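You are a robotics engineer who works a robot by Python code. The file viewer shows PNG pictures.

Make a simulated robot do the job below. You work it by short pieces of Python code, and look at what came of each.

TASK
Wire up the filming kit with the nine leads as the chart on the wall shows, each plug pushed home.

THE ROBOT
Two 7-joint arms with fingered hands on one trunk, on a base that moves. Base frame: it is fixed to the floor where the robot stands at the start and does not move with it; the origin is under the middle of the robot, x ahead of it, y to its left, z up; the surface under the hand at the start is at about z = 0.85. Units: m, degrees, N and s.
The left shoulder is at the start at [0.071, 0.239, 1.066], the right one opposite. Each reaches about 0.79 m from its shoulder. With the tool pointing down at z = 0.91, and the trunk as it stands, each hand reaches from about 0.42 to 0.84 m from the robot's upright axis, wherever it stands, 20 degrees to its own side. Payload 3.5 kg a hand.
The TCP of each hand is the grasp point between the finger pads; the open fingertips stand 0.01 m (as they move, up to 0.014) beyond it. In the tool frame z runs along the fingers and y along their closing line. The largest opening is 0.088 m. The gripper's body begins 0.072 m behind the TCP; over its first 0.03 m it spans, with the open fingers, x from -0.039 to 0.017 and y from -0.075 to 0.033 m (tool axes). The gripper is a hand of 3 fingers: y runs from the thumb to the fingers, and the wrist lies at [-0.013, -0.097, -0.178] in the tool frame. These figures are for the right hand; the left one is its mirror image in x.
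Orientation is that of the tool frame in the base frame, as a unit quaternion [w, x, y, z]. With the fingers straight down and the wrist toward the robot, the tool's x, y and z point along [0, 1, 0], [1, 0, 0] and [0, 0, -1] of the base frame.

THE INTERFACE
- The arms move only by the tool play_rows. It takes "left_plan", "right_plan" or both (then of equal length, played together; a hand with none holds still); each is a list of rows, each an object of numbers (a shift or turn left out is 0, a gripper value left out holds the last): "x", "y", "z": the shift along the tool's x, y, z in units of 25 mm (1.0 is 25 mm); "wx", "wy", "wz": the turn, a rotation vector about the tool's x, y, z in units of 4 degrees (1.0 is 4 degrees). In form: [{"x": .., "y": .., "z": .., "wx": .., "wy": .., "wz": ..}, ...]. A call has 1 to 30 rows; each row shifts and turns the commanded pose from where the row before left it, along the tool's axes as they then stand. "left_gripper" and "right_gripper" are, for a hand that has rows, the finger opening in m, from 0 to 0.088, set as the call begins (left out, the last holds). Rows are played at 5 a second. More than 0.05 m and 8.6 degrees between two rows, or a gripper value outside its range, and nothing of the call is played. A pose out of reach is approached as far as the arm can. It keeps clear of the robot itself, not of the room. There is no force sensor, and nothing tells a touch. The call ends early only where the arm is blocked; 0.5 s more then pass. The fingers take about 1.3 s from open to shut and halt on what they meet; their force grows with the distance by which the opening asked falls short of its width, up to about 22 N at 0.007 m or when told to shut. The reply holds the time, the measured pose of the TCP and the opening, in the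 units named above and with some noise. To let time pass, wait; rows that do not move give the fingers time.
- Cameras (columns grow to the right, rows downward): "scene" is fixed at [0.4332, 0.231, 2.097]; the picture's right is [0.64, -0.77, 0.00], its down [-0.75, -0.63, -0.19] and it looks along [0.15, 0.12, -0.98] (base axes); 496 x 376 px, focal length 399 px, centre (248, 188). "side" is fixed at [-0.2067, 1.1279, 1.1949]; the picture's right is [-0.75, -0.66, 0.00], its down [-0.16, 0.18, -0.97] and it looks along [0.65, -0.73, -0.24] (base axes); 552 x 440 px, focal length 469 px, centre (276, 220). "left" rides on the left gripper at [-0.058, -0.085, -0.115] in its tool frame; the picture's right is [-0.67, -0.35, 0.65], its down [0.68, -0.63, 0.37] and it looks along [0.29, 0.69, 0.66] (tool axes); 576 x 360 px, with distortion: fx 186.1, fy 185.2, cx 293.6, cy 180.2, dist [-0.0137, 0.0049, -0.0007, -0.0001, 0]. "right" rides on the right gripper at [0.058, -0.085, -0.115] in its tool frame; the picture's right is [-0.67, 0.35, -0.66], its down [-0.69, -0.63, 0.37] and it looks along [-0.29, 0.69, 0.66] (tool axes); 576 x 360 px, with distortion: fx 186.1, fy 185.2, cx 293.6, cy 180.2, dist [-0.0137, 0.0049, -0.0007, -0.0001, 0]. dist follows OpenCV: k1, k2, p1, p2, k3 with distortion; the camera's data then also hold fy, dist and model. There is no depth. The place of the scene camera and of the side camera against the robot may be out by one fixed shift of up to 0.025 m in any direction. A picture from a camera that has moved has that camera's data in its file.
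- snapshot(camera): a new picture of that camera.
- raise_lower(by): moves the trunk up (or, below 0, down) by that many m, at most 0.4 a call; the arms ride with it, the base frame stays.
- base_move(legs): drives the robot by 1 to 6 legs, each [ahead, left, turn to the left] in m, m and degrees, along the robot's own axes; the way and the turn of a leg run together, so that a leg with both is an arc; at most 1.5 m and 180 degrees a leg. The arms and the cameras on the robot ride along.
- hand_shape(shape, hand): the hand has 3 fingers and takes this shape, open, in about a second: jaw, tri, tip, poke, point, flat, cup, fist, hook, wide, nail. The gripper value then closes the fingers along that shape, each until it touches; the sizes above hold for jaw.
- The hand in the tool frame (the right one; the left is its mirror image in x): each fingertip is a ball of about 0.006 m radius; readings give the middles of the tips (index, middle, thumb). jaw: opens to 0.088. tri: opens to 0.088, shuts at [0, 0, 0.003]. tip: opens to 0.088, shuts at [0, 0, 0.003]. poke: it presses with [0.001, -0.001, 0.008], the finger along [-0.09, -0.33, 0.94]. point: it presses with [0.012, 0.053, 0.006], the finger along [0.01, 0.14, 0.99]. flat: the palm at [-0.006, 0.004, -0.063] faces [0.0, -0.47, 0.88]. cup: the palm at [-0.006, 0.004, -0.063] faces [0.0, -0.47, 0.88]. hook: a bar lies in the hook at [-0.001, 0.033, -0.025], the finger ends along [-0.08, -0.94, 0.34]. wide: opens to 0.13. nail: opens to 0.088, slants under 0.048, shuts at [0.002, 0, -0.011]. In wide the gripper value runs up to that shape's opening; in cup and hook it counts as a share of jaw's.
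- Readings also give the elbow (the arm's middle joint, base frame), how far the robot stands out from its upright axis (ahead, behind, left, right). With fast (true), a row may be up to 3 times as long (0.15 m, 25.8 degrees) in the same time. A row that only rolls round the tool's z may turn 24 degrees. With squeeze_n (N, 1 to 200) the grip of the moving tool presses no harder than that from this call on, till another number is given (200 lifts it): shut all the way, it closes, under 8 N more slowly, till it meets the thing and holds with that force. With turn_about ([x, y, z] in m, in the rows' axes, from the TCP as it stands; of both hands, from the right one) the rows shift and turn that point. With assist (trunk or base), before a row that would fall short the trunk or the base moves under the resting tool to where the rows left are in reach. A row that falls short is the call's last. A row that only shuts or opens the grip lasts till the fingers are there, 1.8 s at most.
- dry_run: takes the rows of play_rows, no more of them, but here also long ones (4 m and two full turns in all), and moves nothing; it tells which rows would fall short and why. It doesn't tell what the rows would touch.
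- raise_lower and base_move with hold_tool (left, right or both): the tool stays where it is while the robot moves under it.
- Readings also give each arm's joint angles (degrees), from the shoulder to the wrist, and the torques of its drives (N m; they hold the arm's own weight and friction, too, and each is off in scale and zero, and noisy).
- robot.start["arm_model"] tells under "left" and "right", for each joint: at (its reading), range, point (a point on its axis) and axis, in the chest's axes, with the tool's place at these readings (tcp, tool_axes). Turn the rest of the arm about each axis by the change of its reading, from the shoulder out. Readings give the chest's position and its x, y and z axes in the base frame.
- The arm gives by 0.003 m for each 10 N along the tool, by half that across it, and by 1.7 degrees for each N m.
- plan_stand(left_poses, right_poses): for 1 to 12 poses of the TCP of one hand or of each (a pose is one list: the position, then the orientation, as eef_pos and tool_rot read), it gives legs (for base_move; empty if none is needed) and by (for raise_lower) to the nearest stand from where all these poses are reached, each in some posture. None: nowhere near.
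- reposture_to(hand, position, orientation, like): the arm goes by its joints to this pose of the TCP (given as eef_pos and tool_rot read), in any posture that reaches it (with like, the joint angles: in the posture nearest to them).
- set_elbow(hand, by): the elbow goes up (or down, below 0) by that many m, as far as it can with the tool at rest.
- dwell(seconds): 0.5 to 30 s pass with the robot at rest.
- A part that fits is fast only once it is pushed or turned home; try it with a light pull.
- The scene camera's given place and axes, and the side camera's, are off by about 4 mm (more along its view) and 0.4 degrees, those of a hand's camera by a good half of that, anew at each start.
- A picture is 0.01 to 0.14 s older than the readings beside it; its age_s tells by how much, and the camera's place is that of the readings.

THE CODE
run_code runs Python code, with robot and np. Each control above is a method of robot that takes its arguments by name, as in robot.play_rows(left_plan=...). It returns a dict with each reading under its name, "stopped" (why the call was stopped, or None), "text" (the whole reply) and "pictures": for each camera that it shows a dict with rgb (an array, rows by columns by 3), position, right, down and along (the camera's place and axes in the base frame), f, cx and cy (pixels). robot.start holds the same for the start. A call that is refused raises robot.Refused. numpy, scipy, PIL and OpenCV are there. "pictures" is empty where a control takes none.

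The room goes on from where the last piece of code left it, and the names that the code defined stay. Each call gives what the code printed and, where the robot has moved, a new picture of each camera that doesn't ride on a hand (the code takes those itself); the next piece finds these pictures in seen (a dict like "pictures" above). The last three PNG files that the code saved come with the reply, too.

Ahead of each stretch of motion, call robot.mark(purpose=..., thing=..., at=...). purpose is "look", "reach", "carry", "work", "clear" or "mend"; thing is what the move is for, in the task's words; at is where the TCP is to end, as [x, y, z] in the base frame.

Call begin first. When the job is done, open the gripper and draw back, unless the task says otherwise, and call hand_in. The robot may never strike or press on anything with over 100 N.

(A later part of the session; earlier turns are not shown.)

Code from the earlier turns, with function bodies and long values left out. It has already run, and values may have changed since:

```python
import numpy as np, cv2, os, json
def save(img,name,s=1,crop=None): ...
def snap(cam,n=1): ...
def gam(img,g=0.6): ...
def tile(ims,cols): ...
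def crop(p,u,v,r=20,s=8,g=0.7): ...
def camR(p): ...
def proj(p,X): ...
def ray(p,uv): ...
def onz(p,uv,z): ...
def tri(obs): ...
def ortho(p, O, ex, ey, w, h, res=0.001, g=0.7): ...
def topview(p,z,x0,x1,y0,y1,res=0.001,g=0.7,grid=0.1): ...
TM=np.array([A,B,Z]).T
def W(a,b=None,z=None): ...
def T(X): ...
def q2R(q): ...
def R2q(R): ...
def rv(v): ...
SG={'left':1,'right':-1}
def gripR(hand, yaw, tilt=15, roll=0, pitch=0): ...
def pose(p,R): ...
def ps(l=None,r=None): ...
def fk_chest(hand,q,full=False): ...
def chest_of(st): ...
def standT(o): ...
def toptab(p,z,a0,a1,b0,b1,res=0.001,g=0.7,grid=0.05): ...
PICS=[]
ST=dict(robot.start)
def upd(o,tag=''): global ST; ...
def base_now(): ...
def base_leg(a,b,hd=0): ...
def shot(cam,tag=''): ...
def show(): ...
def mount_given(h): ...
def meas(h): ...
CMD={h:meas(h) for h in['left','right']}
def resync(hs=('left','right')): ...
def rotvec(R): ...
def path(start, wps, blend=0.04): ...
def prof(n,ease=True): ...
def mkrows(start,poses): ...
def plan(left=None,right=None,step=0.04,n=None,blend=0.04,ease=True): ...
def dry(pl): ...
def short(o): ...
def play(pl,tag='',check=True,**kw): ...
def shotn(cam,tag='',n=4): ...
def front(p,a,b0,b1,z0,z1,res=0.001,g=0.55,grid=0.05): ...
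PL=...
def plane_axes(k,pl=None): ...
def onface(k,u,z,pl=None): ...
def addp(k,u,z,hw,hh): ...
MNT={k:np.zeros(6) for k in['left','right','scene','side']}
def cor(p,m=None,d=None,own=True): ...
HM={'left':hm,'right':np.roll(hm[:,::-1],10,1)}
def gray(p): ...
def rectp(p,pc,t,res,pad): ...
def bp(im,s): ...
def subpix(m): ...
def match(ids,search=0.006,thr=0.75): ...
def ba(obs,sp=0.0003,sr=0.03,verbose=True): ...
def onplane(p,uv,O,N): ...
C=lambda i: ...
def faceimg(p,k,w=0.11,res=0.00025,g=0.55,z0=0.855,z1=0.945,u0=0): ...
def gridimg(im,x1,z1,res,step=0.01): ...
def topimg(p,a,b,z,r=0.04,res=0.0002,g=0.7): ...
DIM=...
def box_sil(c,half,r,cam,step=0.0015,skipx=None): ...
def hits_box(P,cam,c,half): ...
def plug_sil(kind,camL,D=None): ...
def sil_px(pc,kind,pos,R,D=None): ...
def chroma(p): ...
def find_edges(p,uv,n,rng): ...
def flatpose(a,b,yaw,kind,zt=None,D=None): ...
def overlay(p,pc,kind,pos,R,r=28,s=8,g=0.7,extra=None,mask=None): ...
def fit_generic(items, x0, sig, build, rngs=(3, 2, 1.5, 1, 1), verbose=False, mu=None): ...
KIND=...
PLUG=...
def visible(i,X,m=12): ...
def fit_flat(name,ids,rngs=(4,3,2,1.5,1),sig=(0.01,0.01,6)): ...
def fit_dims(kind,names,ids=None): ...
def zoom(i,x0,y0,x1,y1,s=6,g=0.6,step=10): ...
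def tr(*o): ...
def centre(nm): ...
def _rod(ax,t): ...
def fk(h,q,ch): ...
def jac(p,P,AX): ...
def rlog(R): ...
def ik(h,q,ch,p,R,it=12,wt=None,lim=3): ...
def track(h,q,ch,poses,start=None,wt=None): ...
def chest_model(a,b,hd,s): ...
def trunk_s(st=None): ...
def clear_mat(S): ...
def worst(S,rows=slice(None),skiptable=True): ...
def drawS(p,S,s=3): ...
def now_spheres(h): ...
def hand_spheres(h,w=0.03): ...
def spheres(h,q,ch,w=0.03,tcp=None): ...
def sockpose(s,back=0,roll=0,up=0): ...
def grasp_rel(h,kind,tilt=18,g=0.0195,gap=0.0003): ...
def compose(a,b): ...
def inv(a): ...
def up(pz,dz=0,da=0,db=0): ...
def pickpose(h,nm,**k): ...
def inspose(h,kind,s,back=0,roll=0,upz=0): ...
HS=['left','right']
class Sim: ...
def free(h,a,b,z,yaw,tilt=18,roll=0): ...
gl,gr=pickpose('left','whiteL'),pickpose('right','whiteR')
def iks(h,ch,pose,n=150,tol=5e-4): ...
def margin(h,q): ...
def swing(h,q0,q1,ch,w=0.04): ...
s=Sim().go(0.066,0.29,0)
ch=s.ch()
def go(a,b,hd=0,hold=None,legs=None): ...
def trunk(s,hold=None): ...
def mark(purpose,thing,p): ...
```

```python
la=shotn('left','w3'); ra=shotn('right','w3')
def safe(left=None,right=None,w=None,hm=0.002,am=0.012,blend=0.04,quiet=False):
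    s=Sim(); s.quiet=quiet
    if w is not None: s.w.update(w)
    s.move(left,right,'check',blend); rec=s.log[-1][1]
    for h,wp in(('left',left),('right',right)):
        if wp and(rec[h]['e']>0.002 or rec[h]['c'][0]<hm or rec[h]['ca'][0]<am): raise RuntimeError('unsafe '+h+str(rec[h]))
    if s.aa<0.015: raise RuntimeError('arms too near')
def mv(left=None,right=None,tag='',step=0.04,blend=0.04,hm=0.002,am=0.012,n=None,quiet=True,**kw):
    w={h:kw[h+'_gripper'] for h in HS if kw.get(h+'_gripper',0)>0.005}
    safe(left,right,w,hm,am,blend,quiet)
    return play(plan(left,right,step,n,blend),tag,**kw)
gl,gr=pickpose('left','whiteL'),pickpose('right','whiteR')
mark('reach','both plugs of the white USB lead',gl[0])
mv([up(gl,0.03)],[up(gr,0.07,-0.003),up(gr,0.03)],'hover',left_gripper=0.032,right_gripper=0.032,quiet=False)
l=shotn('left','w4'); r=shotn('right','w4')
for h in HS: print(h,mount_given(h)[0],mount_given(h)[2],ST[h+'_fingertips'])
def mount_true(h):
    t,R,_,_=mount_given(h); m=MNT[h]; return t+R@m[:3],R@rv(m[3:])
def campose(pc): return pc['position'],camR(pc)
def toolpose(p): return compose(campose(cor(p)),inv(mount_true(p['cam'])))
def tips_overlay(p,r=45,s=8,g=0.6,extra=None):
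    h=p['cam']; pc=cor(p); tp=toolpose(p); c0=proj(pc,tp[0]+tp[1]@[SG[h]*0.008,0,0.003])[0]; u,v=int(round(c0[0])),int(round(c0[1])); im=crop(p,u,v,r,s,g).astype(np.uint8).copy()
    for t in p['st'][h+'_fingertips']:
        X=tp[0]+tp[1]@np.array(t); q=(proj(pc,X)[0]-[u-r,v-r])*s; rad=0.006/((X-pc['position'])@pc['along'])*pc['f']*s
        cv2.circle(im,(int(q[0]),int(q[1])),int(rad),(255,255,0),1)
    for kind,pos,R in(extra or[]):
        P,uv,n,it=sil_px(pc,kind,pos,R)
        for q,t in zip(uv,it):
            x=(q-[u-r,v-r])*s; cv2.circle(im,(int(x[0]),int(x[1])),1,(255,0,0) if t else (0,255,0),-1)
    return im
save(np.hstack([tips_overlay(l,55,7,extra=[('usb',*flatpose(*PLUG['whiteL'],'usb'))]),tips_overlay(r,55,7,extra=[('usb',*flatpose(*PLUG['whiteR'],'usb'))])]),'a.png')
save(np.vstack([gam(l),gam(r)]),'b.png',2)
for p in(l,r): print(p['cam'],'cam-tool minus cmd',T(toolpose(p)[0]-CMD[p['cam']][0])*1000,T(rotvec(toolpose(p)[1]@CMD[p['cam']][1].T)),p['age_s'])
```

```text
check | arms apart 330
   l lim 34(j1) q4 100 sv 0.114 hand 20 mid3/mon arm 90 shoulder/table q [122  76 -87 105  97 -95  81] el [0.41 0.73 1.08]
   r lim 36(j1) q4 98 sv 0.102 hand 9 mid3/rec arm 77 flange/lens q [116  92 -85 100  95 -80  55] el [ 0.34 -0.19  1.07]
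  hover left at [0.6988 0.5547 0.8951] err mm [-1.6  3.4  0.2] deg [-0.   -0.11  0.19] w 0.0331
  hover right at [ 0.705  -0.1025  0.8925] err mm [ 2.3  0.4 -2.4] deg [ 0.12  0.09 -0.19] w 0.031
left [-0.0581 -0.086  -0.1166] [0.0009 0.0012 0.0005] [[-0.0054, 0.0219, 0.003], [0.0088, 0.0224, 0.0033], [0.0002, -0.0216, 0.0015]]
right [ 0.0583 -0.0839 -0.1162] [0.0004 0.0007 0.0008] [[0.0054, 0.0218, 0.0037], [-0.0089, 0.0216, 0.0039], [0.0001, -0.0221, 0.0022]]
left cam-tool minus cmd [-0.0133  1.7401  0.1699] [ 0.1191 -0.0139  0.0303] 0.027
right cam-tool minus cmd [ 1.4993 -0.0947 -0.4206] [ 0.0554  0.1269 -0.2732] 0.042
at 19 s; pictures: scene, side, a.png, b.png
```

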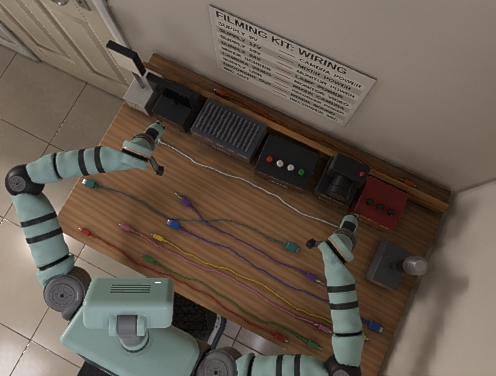

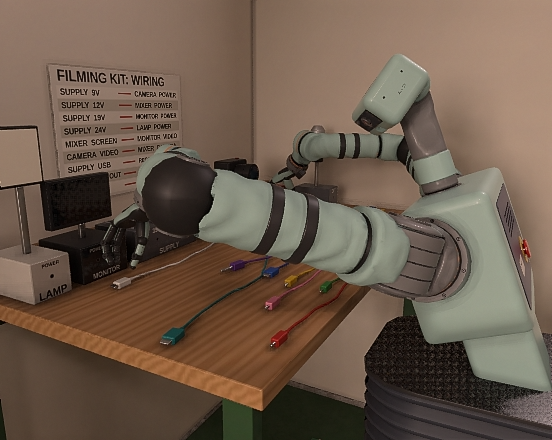

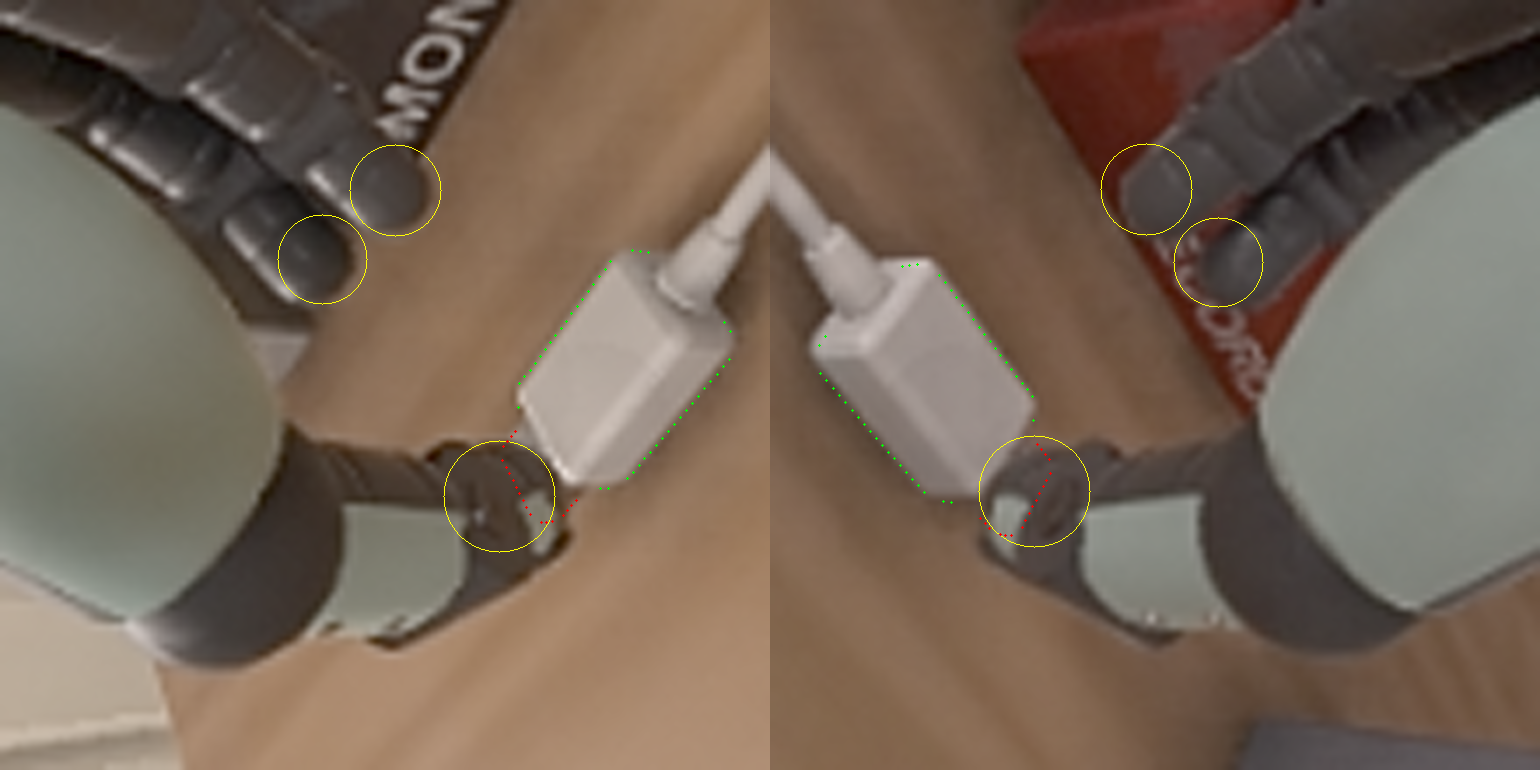

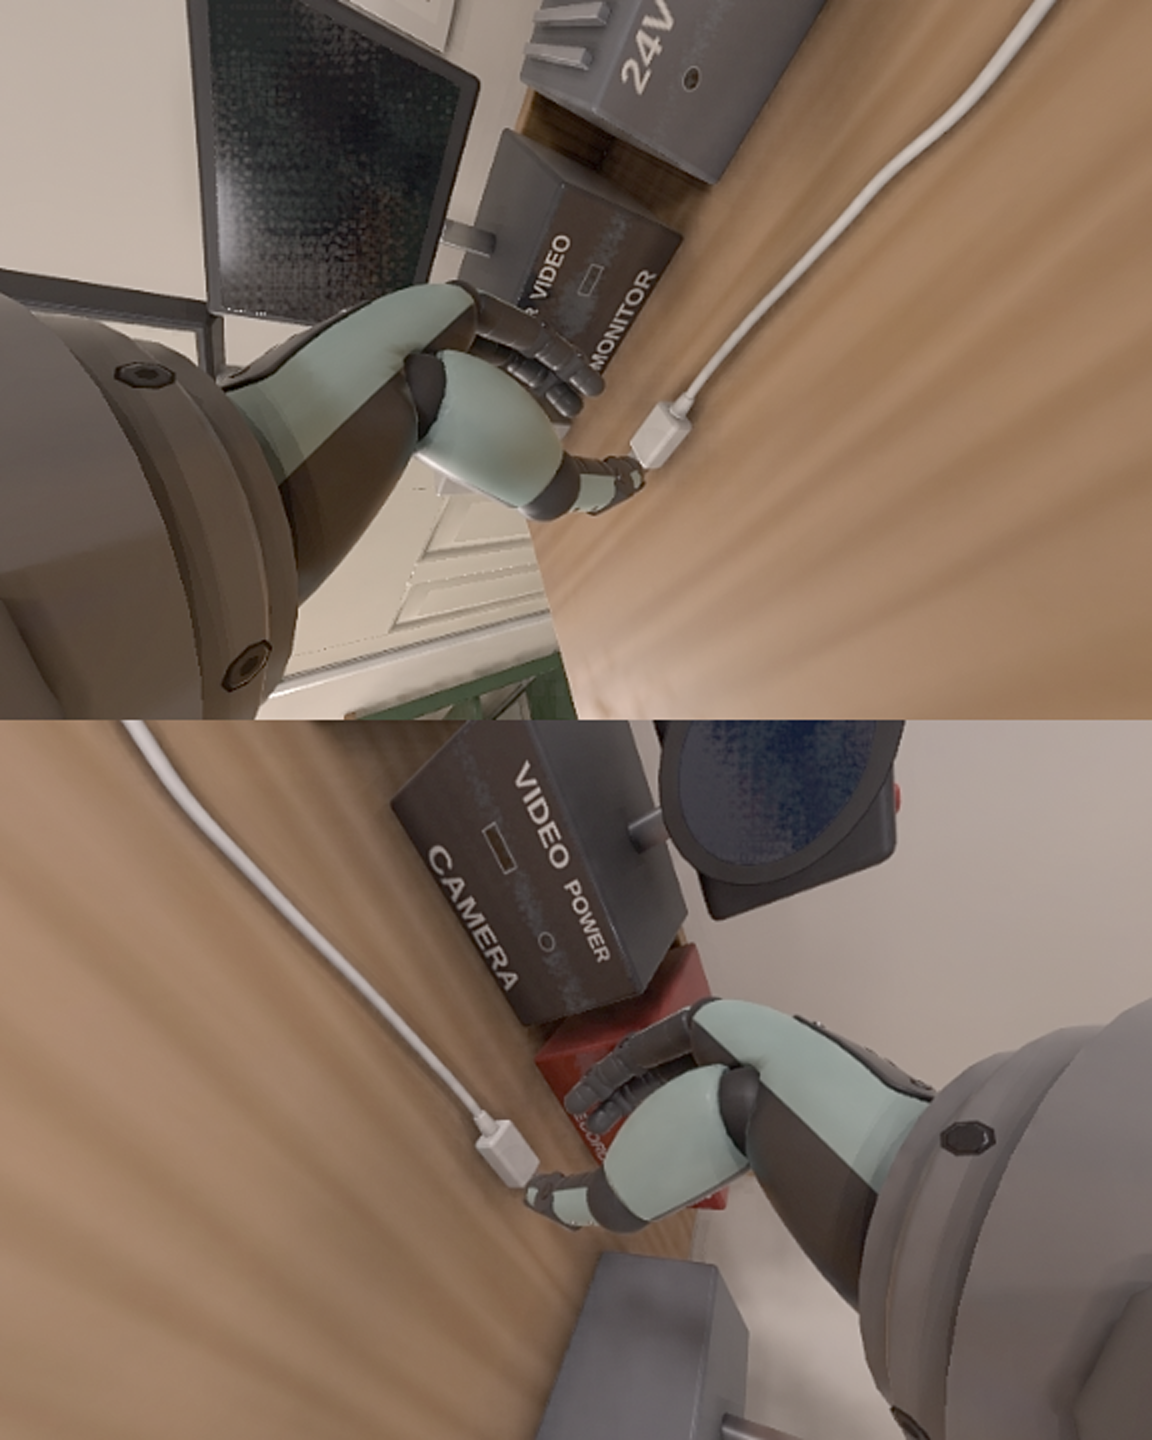

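```python
def recal(search=0.003,verbose=False,ids=None):
    ids=ids or [p['id'] for p in PICS if p['cam']!='scene' and not p.get('skip')]
    keep=MNT['scene'].copy(); keepmic=list(PL['mic']); ba(match(ids,search),sp=0.0005,sr=0.05,verbose=verbose); MNT['scene']=keep
def thumbmask(p,grow=0.002):
    h=p['cam']; pc=cor(p); tp=toolpose(p); m=np.zeros((360,576),np.uint8); tt=np.array(p['st'][h+'_fingertips'][2]); g=-tt[1]
    ch=[(tt,0.0062),(np.array([0,-g-0.009,-0.013]),0.0075),(np.array([0,-0.5*g-0.026,-0.034]),0.0095),(np.array([0,-0.036,-0.056]),0.015)]
    for (a,ra),(b,rb) in zip(ch,ch[1:]):
        for t in np.linspace(0,1,8):
            X=tp[0]+tp[1]@(a+(b-a)*t); q=proj(pc,X)[0]; rad=(ra+(rb-ra)*t+grow)/((X-pc['position'])@pc['along'])*pc['f']; cv2.circle(m,(int(q[0]),int(q[1])),int(round(rad)),1,-1)
    return m
recal(verbose=True)
def refit(nm,pics,rngs=(3,2,1.5,1,1),sig=(0.005,0.005,5)):
    k=KIND[nm[:-1]]; items=[(p,cor(p),nm,thumbmask(p) if p['cam'] in HM else None) for p in pics]
    x,sd,med,n=fit_generic(items,PLUG[nm],sig,lambda x,key:(k,*flatpose(*x,k),None),rngs); print(nm,np.round(PLUG[nm],4),'->',np.round(x,4),'med',round(med,2),n); PLUG[nm]=list(x)
refit('whiteL',[l]); refit('whiteR',[r])
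def sync(p):
    CMD[p['cam']]=toolpose(p)
sync(l); sync(r)
print(T(CMD['left'][0]),T(CMD['right'][0]))
```

```text
obs 217 median px 0.04849122481545149
left [0.8227 1.5025 2.0274] [-0.1452  0.073   0.0491] sd [1.3 1.3 1.3] [0.07 0.07 0.08]
right [-0.1377  3.594  -0.2053] [-0.1072 -0.0199  0.0945] sd [1.1 1.4 1.4] [0.08 0.07 0.09]
scene [0. 0. 0.] [0. 0. 0.] sd [15. 15. 15.] [0.5 0.5 0.5]
side [-5.835  16.5651  6.1274] [ 0.0904  0.1596 -0.2448] sd [1.9 2.1 1.5] [0.09 0.08 0.07]
lamp [0.7619 0.0013 0.648 ] sd 1.56 5.0
mon [ 0.7618 -0.0847  0.533 ] sd 1.52 0.34
sup [ 0.7612 -0.2191  0.355 ] sd 1.52 0.14
mix [0.7424 3.0639 0.152 ] sd 1.56 0.18
cam [ 0.7597 -0.2828 -0.015 ] sd 1.64 0.36
rec [ 0.753  -0.0648 -0.148 ] sd 1.74 0.45
chart [ 0.9655 -0.2709  0.26  ] sd 1.66 0.12
mic [ 0.599  0.    -0.249] sd 50.0 5.0
1 side start 47 med 0.05  
2 left start 36 med 0.04 [ 0.01  0.16 -0.3 ] [ 0.05   0.032 -0.007]
3 right start 17 med 0.08 [ 0.23  0.13 -0.45] [-0.033 -0.     0.02 ]
4 left b1 21 med 0.08 [0.81 0.33 0.62] [-0.032 -0.082  0.042]
5 right b1 35 med 0.04 [-0.83  0.27  0.22] [0.022 0.028 0.008]
6 left w1 12 med 0.06 [-0.34 -0.7  -0.03] [-0.014  0.027 -0.049]
7 right w1 11 med 0.04 [ 0.33  0.   -0.23] [ 0.001 -0.011  0.016]
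8 left w2 9 med 0.02 [-0.07  0.44 -0.77] [0.018 0.027 0.018]
9 right w2 7 med 0.09 [-0.03  0.21  0.56] [ 0.023 -0.003 -0.014]
11 left w3 8 med 0.04 [ 0.   -0.48  0.58] [-0.017 -0.017 -0.006]
12 right w3 8 med 0.05 [0.24 0.01 0.45] [ 0.008 -0.02  -0.01 ]
13 left w4 2 med 0.03 [-0.38  0.35 -0.24] [0.003 0.012 0.014]
14 right w4 4 med 0.04 [ 0.02 -0.73 -0.38] [-0.019  0.006 -0.016]
whiteL [ 0.7     0.5717 89.2427] -> [ 0.7     0.5731 89.7651] med 0.26 44
whiteR [  0.7027  -0.1233 -88.3094] -> [  0.7019  -0.1212 -89.775 ] med 0.08 44
[0.7    0.5535 0.8948] [ 0.704  -0.1037  0.8941]
at 19 s; pictures: none, as the robot has not moved
```

```python
gl,gr=pickpose('left','whiteL'),pickpose('right','whiteR')
mark('reach','both plugs of the white USB lead',gl[0])
mv([gl],[gr],'down',step=0.015)
l0=shotn('left','w5 open'); r0=shotn('right','w5 open')
def grip(**k):
    o=upd(robot.play_rows(**{h+'_plan':[{}] for h in k},**{h+'_gripper':v for h,v in k.items()}),'grip')
    for h in k: print(h,'w',ST[h+'_width'],ST[h+'_fingertips'])
    return o
grip(left=0.0,right=0.0)
l=shotn('left','w5 shut'); r=shotn('right','w5 shut'); print(ST['clock'])
ex=lambda nm:[(KIND[nm[:-1]],*flatpose(*PLUG[nm],KIND[nm[:-1]]))]
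save(tile([tips_overlay(p,40,10,extra=ex(nm)) for p,nm in[(l0,'whiteL'),(r0,'whiteR'),(l,'whiteL'),(r,'whiteR')]],2),'a.png')
for p in(l0,r0,l,r): print(p['cam'],'cam-tool minus cmd',T(toolpose(p)[0]-CMD[p['cam']][0])*1000,T(rotvec(toolpose(p)[1]@CMD[p['cam']][1].T)),p['st'][p['cam']+'_joint torques'])
```

```text
down left at [0.7012 0.5508 0.8653] err mm [ 0.7 -1.9  0.4] deg [0.27 0.04 0.11] w 0.0331
  down right at [ 0.702  -0.1008  0.8662] err mm [-0.4 -0.   1.3] deg [-0.09 -0.36  0.37] w 0.031
left w 0.0128 [[-0.0065, 0.0108, 0.0032], [0.0095, 0.0092, 0.002], [0.0001, -0.0139, 0.0019]]
right w 0.0059 [[0.0063, 0.0059, 0.0034], [-0.009, 0.0081, 0.0025], [-0.0012, -0.0099, 0.0009]]
23.1
left cam-tool minus cmd [ 0.6288 -1.285   0.3195] [ 0.22   -0.0333  0.2099] [12.29, 2.84, 5.84, -1.59, -0.33, -0.06, 0.04]
right cam-tool minus cmd [0.027  1.1711 0.7114] [-0.1675 -0.4816  0.3233] [7.82, 1.72, 4.52, -0.69, -0.16, 0.02, 0.03]
left cam-tool minus cmd [ 0.6065 -0.9691  0.7238] [ 0.2066 -0.0504  0.2249] [11.43, 1.86, 5.13, -1.84, -0.15, -0.01, 0.02]
right cam-tool minus cmd [-0.0954  2.5297  2.6826] [-0.0807 -0.4209  0.3118] [5.35, 0.72, 2.79, -0.09, 0.24, -0.03, 0.0]
at 23 s; pictures: scene, side, a.png
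```

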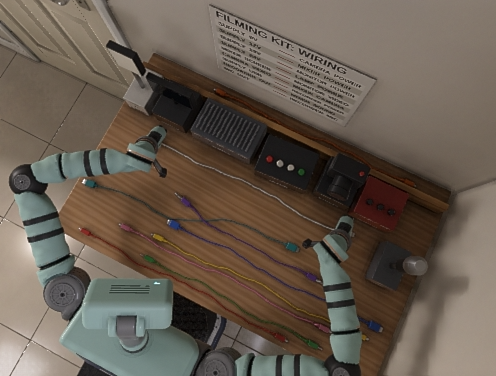

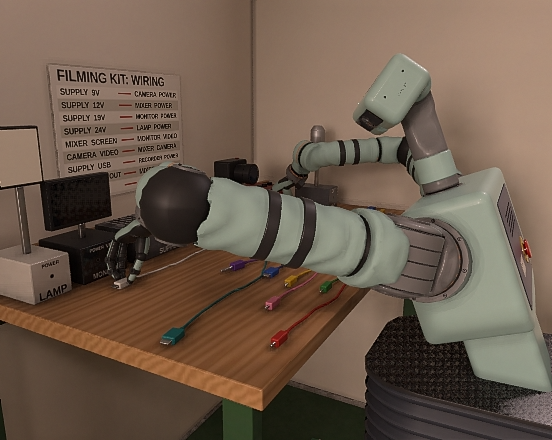

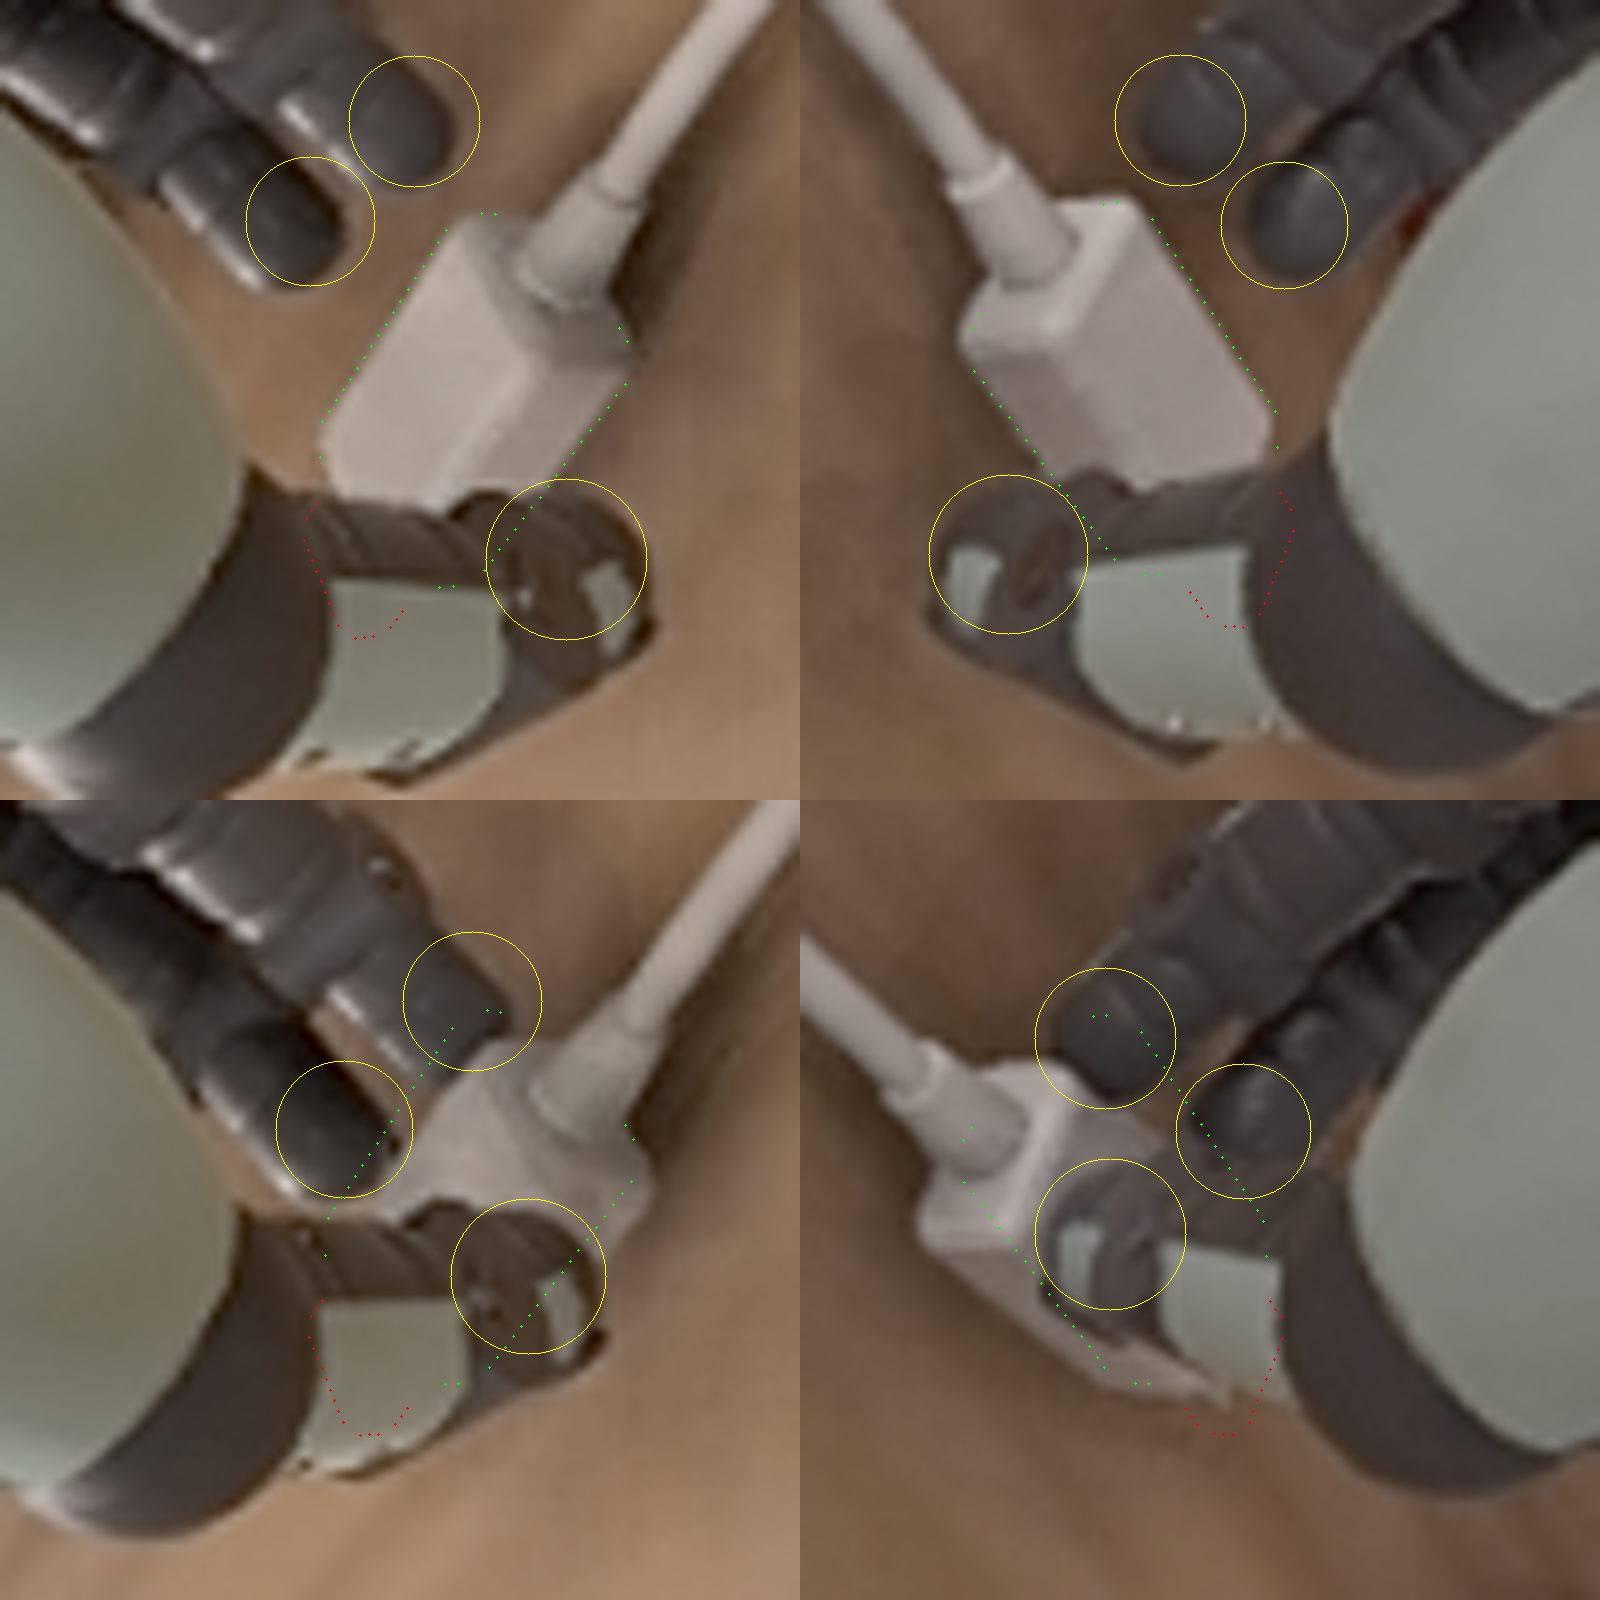

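```python
mark('mend','plugs of the white USB lead',gr[0])
grip(left=0.034,right=0.034)
l=shotn('left','w6 open'); r=shotn('right','w6 open')
refit('whiteL',[l],(5,4,3,2,1.5,1,1),(0.005,0.005,10)); refit('whiteR',[r],(6,5,4,3,2,1.5,1,1),(0.005,0.005,10))
save(tile([tips_overlay(p,40,10,extra=ex(nm)) for p,nm in[(l,'whiteL'),(r,'whiteR')]],2),'a.png')
for p in(l,r): print(p['cam'],'cam-tool minus cmd',T(toolpose(p)[0]-CMD[p['cam']][0])*1000,T(rotvec(toolpose(p)[1]@CMD[p['cam']][1].T)),p['st'][p['cam']+'_joint torques'])
```

```text
left w 0.0339 [[-0.0047, 0.0225, 0.0027], [0.0091, 0.023, 0.003], [0.0006, -0.024, 0.0019]]
right w 0.0358 [[0.0054, 0.0231, 0.0029], [-0.0091, 0.0232, 0.0032], [-0.0001, -0.0233, 0.0018]]
whiteL [ 0.7     0.5731 89.7651] -> [ 0.6977  0.5719 90.0271] med 0.25 28
whiteR [  0.7019  -0.1212 -89.775 ] -> [  0.6995  -0.1201 -87.626 ] med 0.14 28
left cam-tool minus cmd [ 1.4652 -1.6785  0.0899] [ 0.1872 -0.0412  0.1275] [11.97, 2.09, 5.91, -1.69, -0.32, -0.06, 0.05]
right cam-tool minus cmd [-0.8749  0.7626  0.2055] [-0.1515 -0.1286  0.3104] [7.68, 1.57, 4.41, -0.91, -0.14, -0.01, -0.02]
at 24 s; pictures: scene, side, a.png
```

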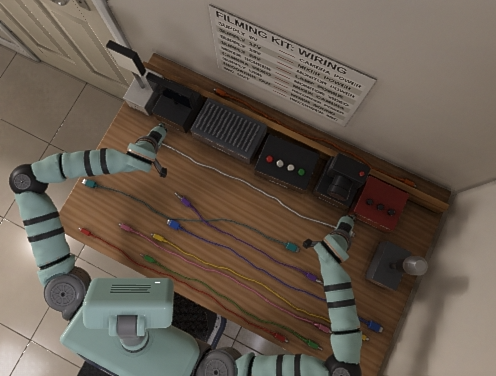

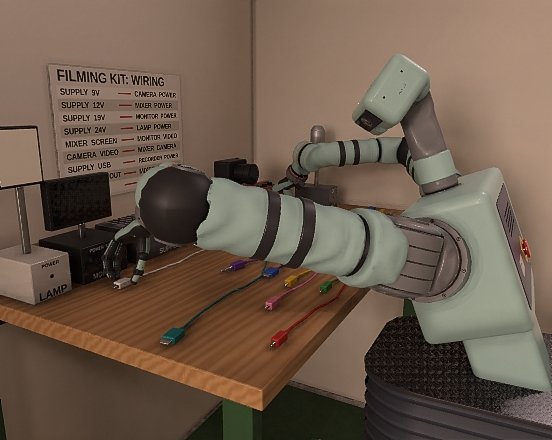

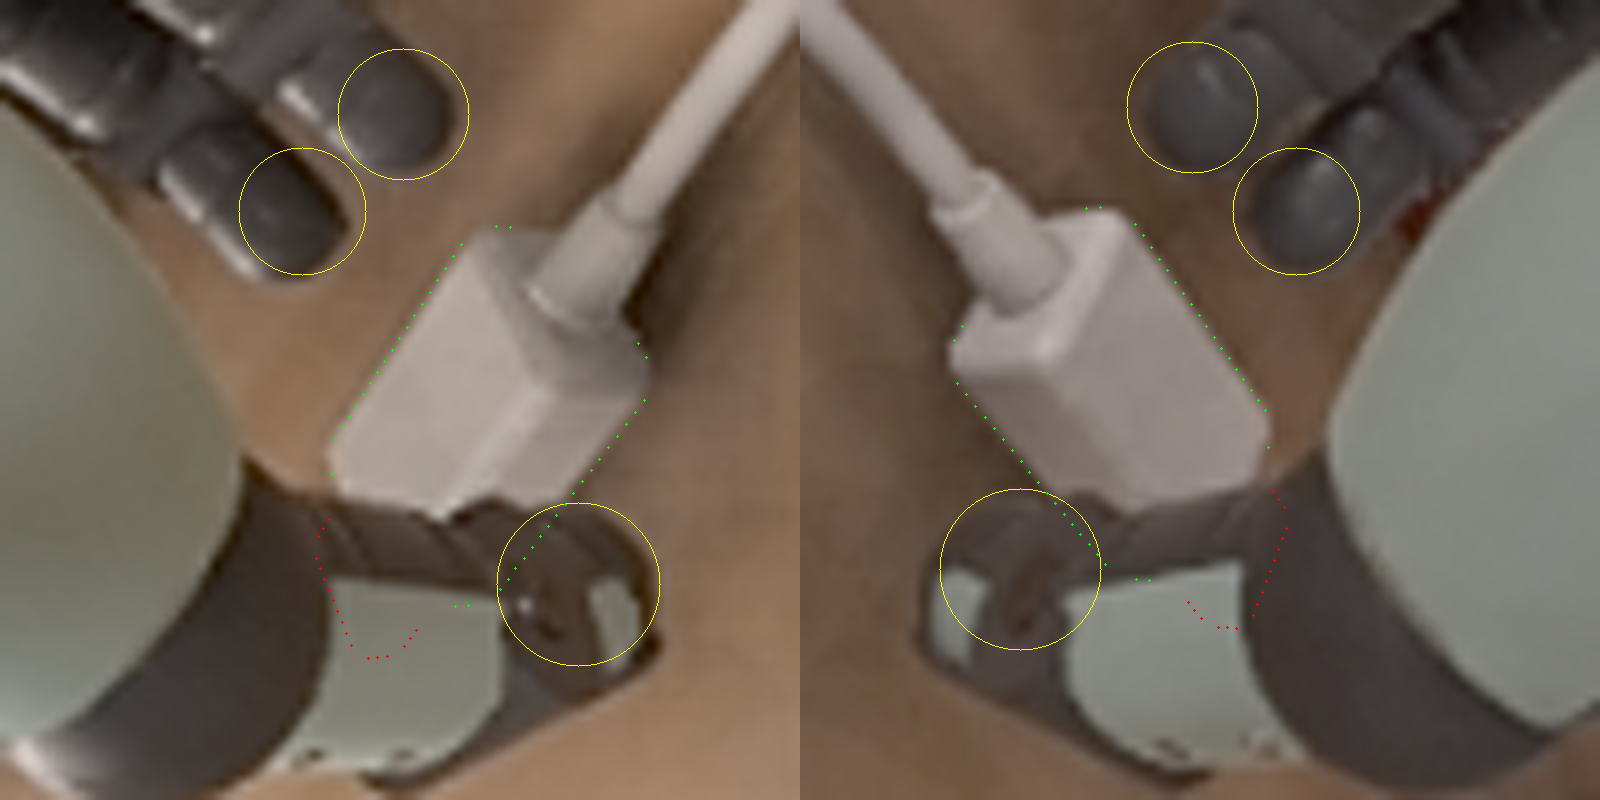

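```python
def grasp_rel(h,kind,tilt=9,g=0.0205,gap=0.0,roll=2.0):
    Rr=TM.T@gripR(h,0,tilt)@rv([-roll,0,0]); ht=0.006+gap+0.005*np.sin(np.radians(tilt))-(DIM[kind]['Wd']/2+0.005)*np.sin(np.radians(roll))
    return np.array([-g,0,ht-DIM[kind]['H']/2])-Rr@np.array([0,-0.0012,0.003]),Rr
TILTS={k:9 for k in DIM}
sync(l); sync(r)
gl,gr=pickpose('left','whiteL'),pickpose('right','whiteR')
print(T(gl[0]),T(CMD['left'][0]),T(gr[0]),T(CMD['right'][0]))
mark('mend','plugs of the white USB lead',gr[0])
mv([up(gl,0.002),up(gl,-0.0025)],[up(gr,0.002),up(gr,-0.0025)],'down',step=0.02,n=5,blend=0.002)
l0=shotn('left','w7 open'); r0=shotn('right','w7 open')
for p,g_ in((l0,gl),(r0,gr)): print(p['cam'],'cam-tool minus nominal',T(toolpose(p)[0]-g_[0])*1000,T(rotvec(toolpose(p)[1]@g_[1].T)),p['st'][p['cam']+'_joint torques'],p['st'][p['cam']+'_fingertips'])
save(tile([tips_overlay(p,40,10,extra=ex(nm)) for p,nm in[(l0,'whiteL'),(r0,'whiteR')]],2),'a.png')
```

```text
[0.6988 0.551  0.8635] [0.702 0.551 0.865] [ 0.6997 -0.0991  0.8635] [ 0.7016 -0.1     0.8651]
  down left at [0.6988 0.5524 0.8624] err mm [0.  1.4 1.4] deg [-0.1  -0.06  0.11] w 0.0338
  down right at [ 0.6979 -0.098   0.8614] err mm [-1.8  1.1  0.4] deg [0.12 0.07 0.16] w 0.0358
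left cam-tool minus nominal [-0.2968  1.4347 -1.9664] [ 0.0319 -0.0085  0.0313] [11.51, 2.44, 5.99, -1.44, -0.24, -0.02, 0.04] [[-0.0047, 0.0225, 0.0027], [0.0091, 0.023, 0.003], [0.0006, -0.024, 0.0019]]
right cam-tool minus nominal [-1.2574  0.2974 -2.3893] [ 0.1389 -0.0121  0.1445] [7.44, 2.81, 4.63, -0.42, -0.09, 0.03, 0.03] [[0.0054, 0.0231, 0.0029], [-0.0091, 0.0232, 0.0032], [-0.0001, -0.0233, 0.0018]]
at 26 s; pictures: scene, side, a.png
```

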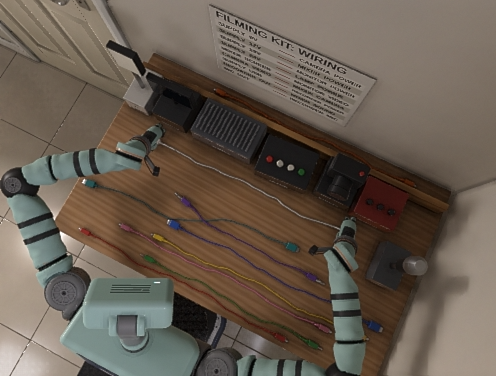

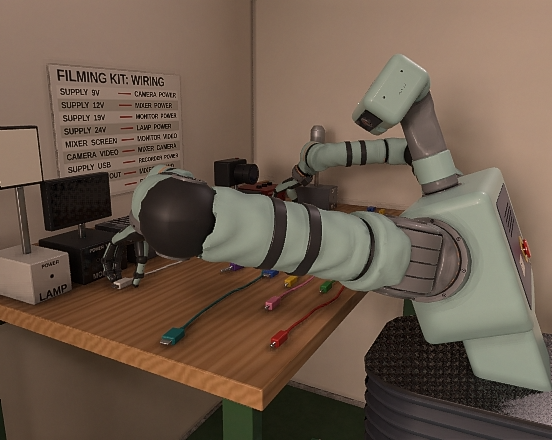

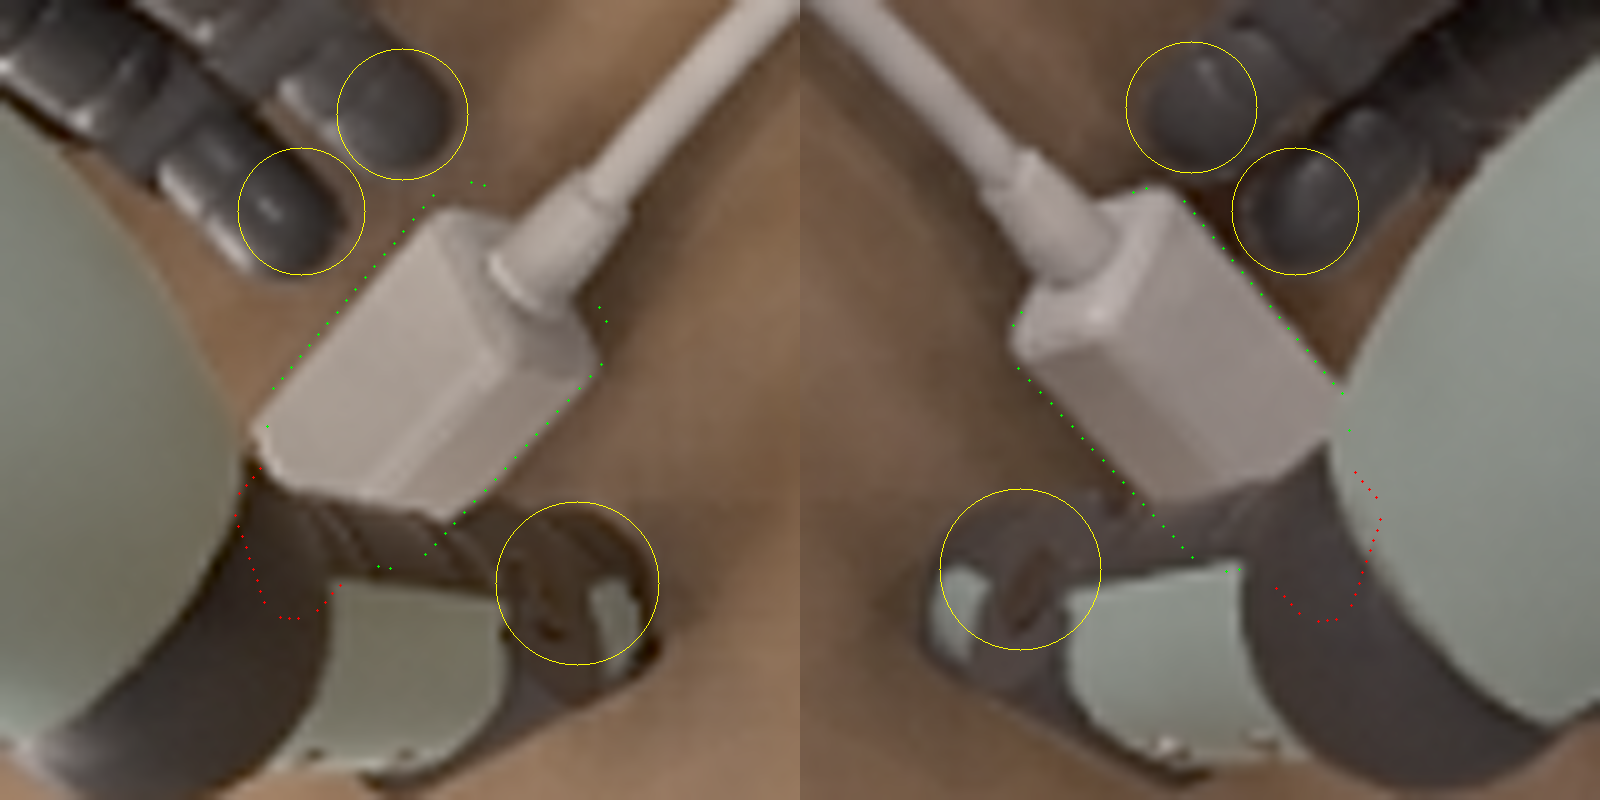

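```python
refit('whiteL',[l0]); refit('whiteR',[r0])
sync(l0); sync(r0)
gl,gr=pickpose('left','whiteL'),pickpose('right','whiteR')
mv([up(gl,-0.005)],[up(gr,-0.005)],'down',n=2,hm=-0.01)
l0=shotn('left','w8 open'); r0=shotn('right','w8 open')
for p,g_ in((l0,gl),(r0,gr)): print(p['cam'],'cam-tool minus nominal',T(toolpose(p)[0]-g_[0])*1000,T(rotvec(toolpose(p)[1]@g_[1].T)),p['st'][p['cam']+'_joint torques'],p['st'][p['cam']+'_fingertips'],p['st'][p['cam']+'_width'])
save(tile([tips_overlay(p,40,10,extra=ex(nm)) for p,nm in[(l0,'whiteL'),(r0,'whiteR')]],2),'a.png')
```

```text
whiteL [ 0.6977  0.5719 90.0271] -> [ 0.6969  0.5742 90.5702] med 0.24 28
whiteR [  0.6995  -0.1201 -87.626 ] -> [  0.7     -0.12   -87.4233] med 0.16 31
  down left at [0.6963 0.5518 0.8602] err mm [-1.9 -1.5  1.7] deg [-0.09  0.06 -0.01] w 0.0346
  down right at [ 0.7005 -0.0982  0.86  ] err mm [0.4 0.8 1.5] deg [ 0.12  0.07 -0.13] w 0.0359
left cam-tool minus nominal [-0.811  -1.0988 -2.8416] [-0.0014  0.0533 -0.0609] [9.68, 1.74, 4.21, -1.43, 0.11, -0.06, -0.02] [[-0.0047, 0.0225, 0.0027], [0.0091, 0.023, 0.003], [-0.0001, -0.0233, 0.0016]] 0.0346
right cam-tool minus nominal [-0.2994  1.176  -2.9015] [ 0.1696  0.1132 -0.2208] [5.54, 1.47, 3.19, -0.44, 0.0, -0.1, -0.1] [[0.0054, 0.0231, 0.0029], [-0.0091, 0.0232, 0.0032], [-0.0002, -0.0252, 0.0029]] 0.0359
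at 27 s; pictures: scene, side, a.png
```

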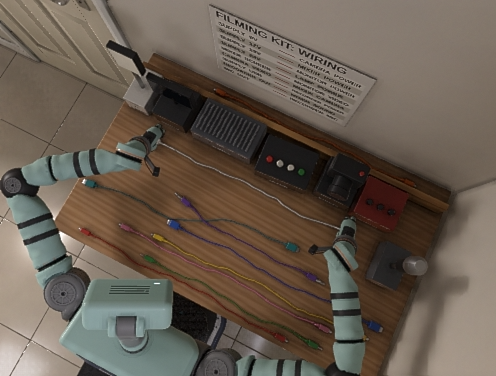

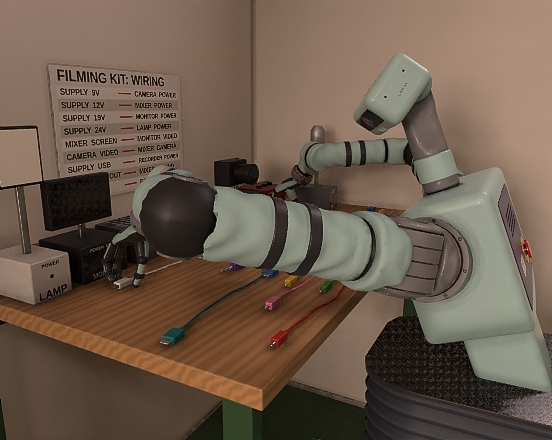

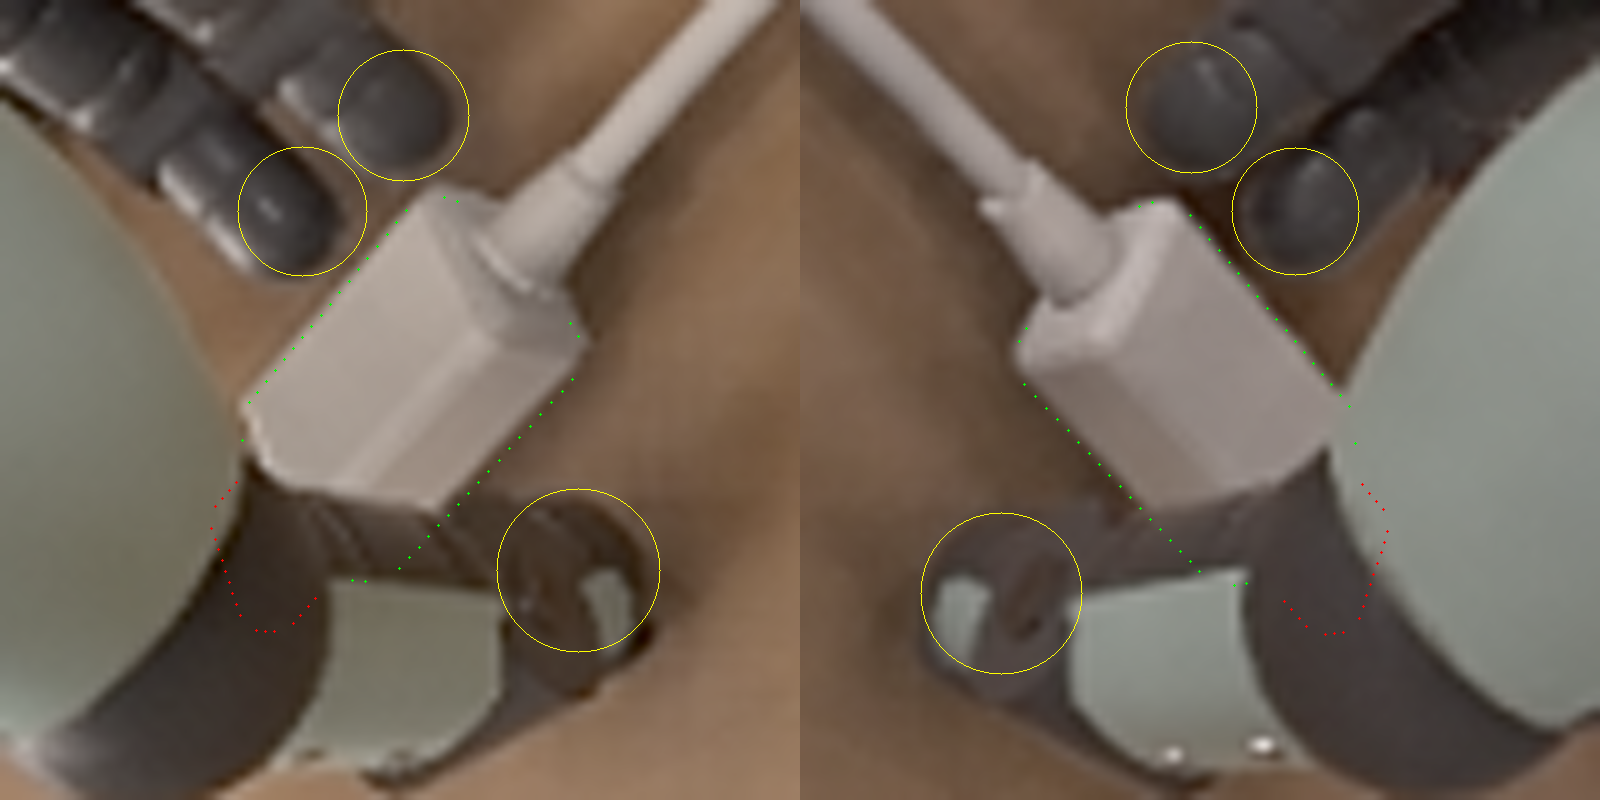

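```python
grip(left=0.0,right=0.0)
l=shotn('left','w8 shut'); r=shotn('right','w8 shut')
for p,g_ in((l,gl),(r,gr)): print(p['cam'],'cam-tool minus nominal',T(toolpose(p)[0]-g_[0])*1000,T(rotvec(toolpose(p)[1]@g_[1].T)),p['st'][p['cam']+'_joint torques'])
save(tile([tips_overlay(p,40,10,extra=ex(nm)) for p,nm in[(l,'whiteL'),(r,'whiteR')]],2),'a.png')
```

```text
left w 0.0055 [[-0.0054, 0.0075, 0.0031], [0.0104, 0.0074, 0.0039], [0.0018, -0.0176, 0.0025]]
right w 0.0104 [[0.005, 0.0077, 0.0027], [-0.0094, 0.008, 0.0029], [-0.0011, -0.0172, 0.0034]]
left cam-tool minus nominal [-0.2799 -1.8972 -1.7557] [ 0.0156  0.1597 -0.1616] [8.52, 2.73, 3.75, -1.35, -0.27, 0.04, 0.06]
right cam-tool minus nominal [ 0.1628  0.9817 -2.9307] [ 0.1498  0.1078 -0.1831] [5.62, 1.71, 3.38, 0.17, -0.03, 0.14, 0.13]
at 28 s; pictures: scene, side, a.png
```

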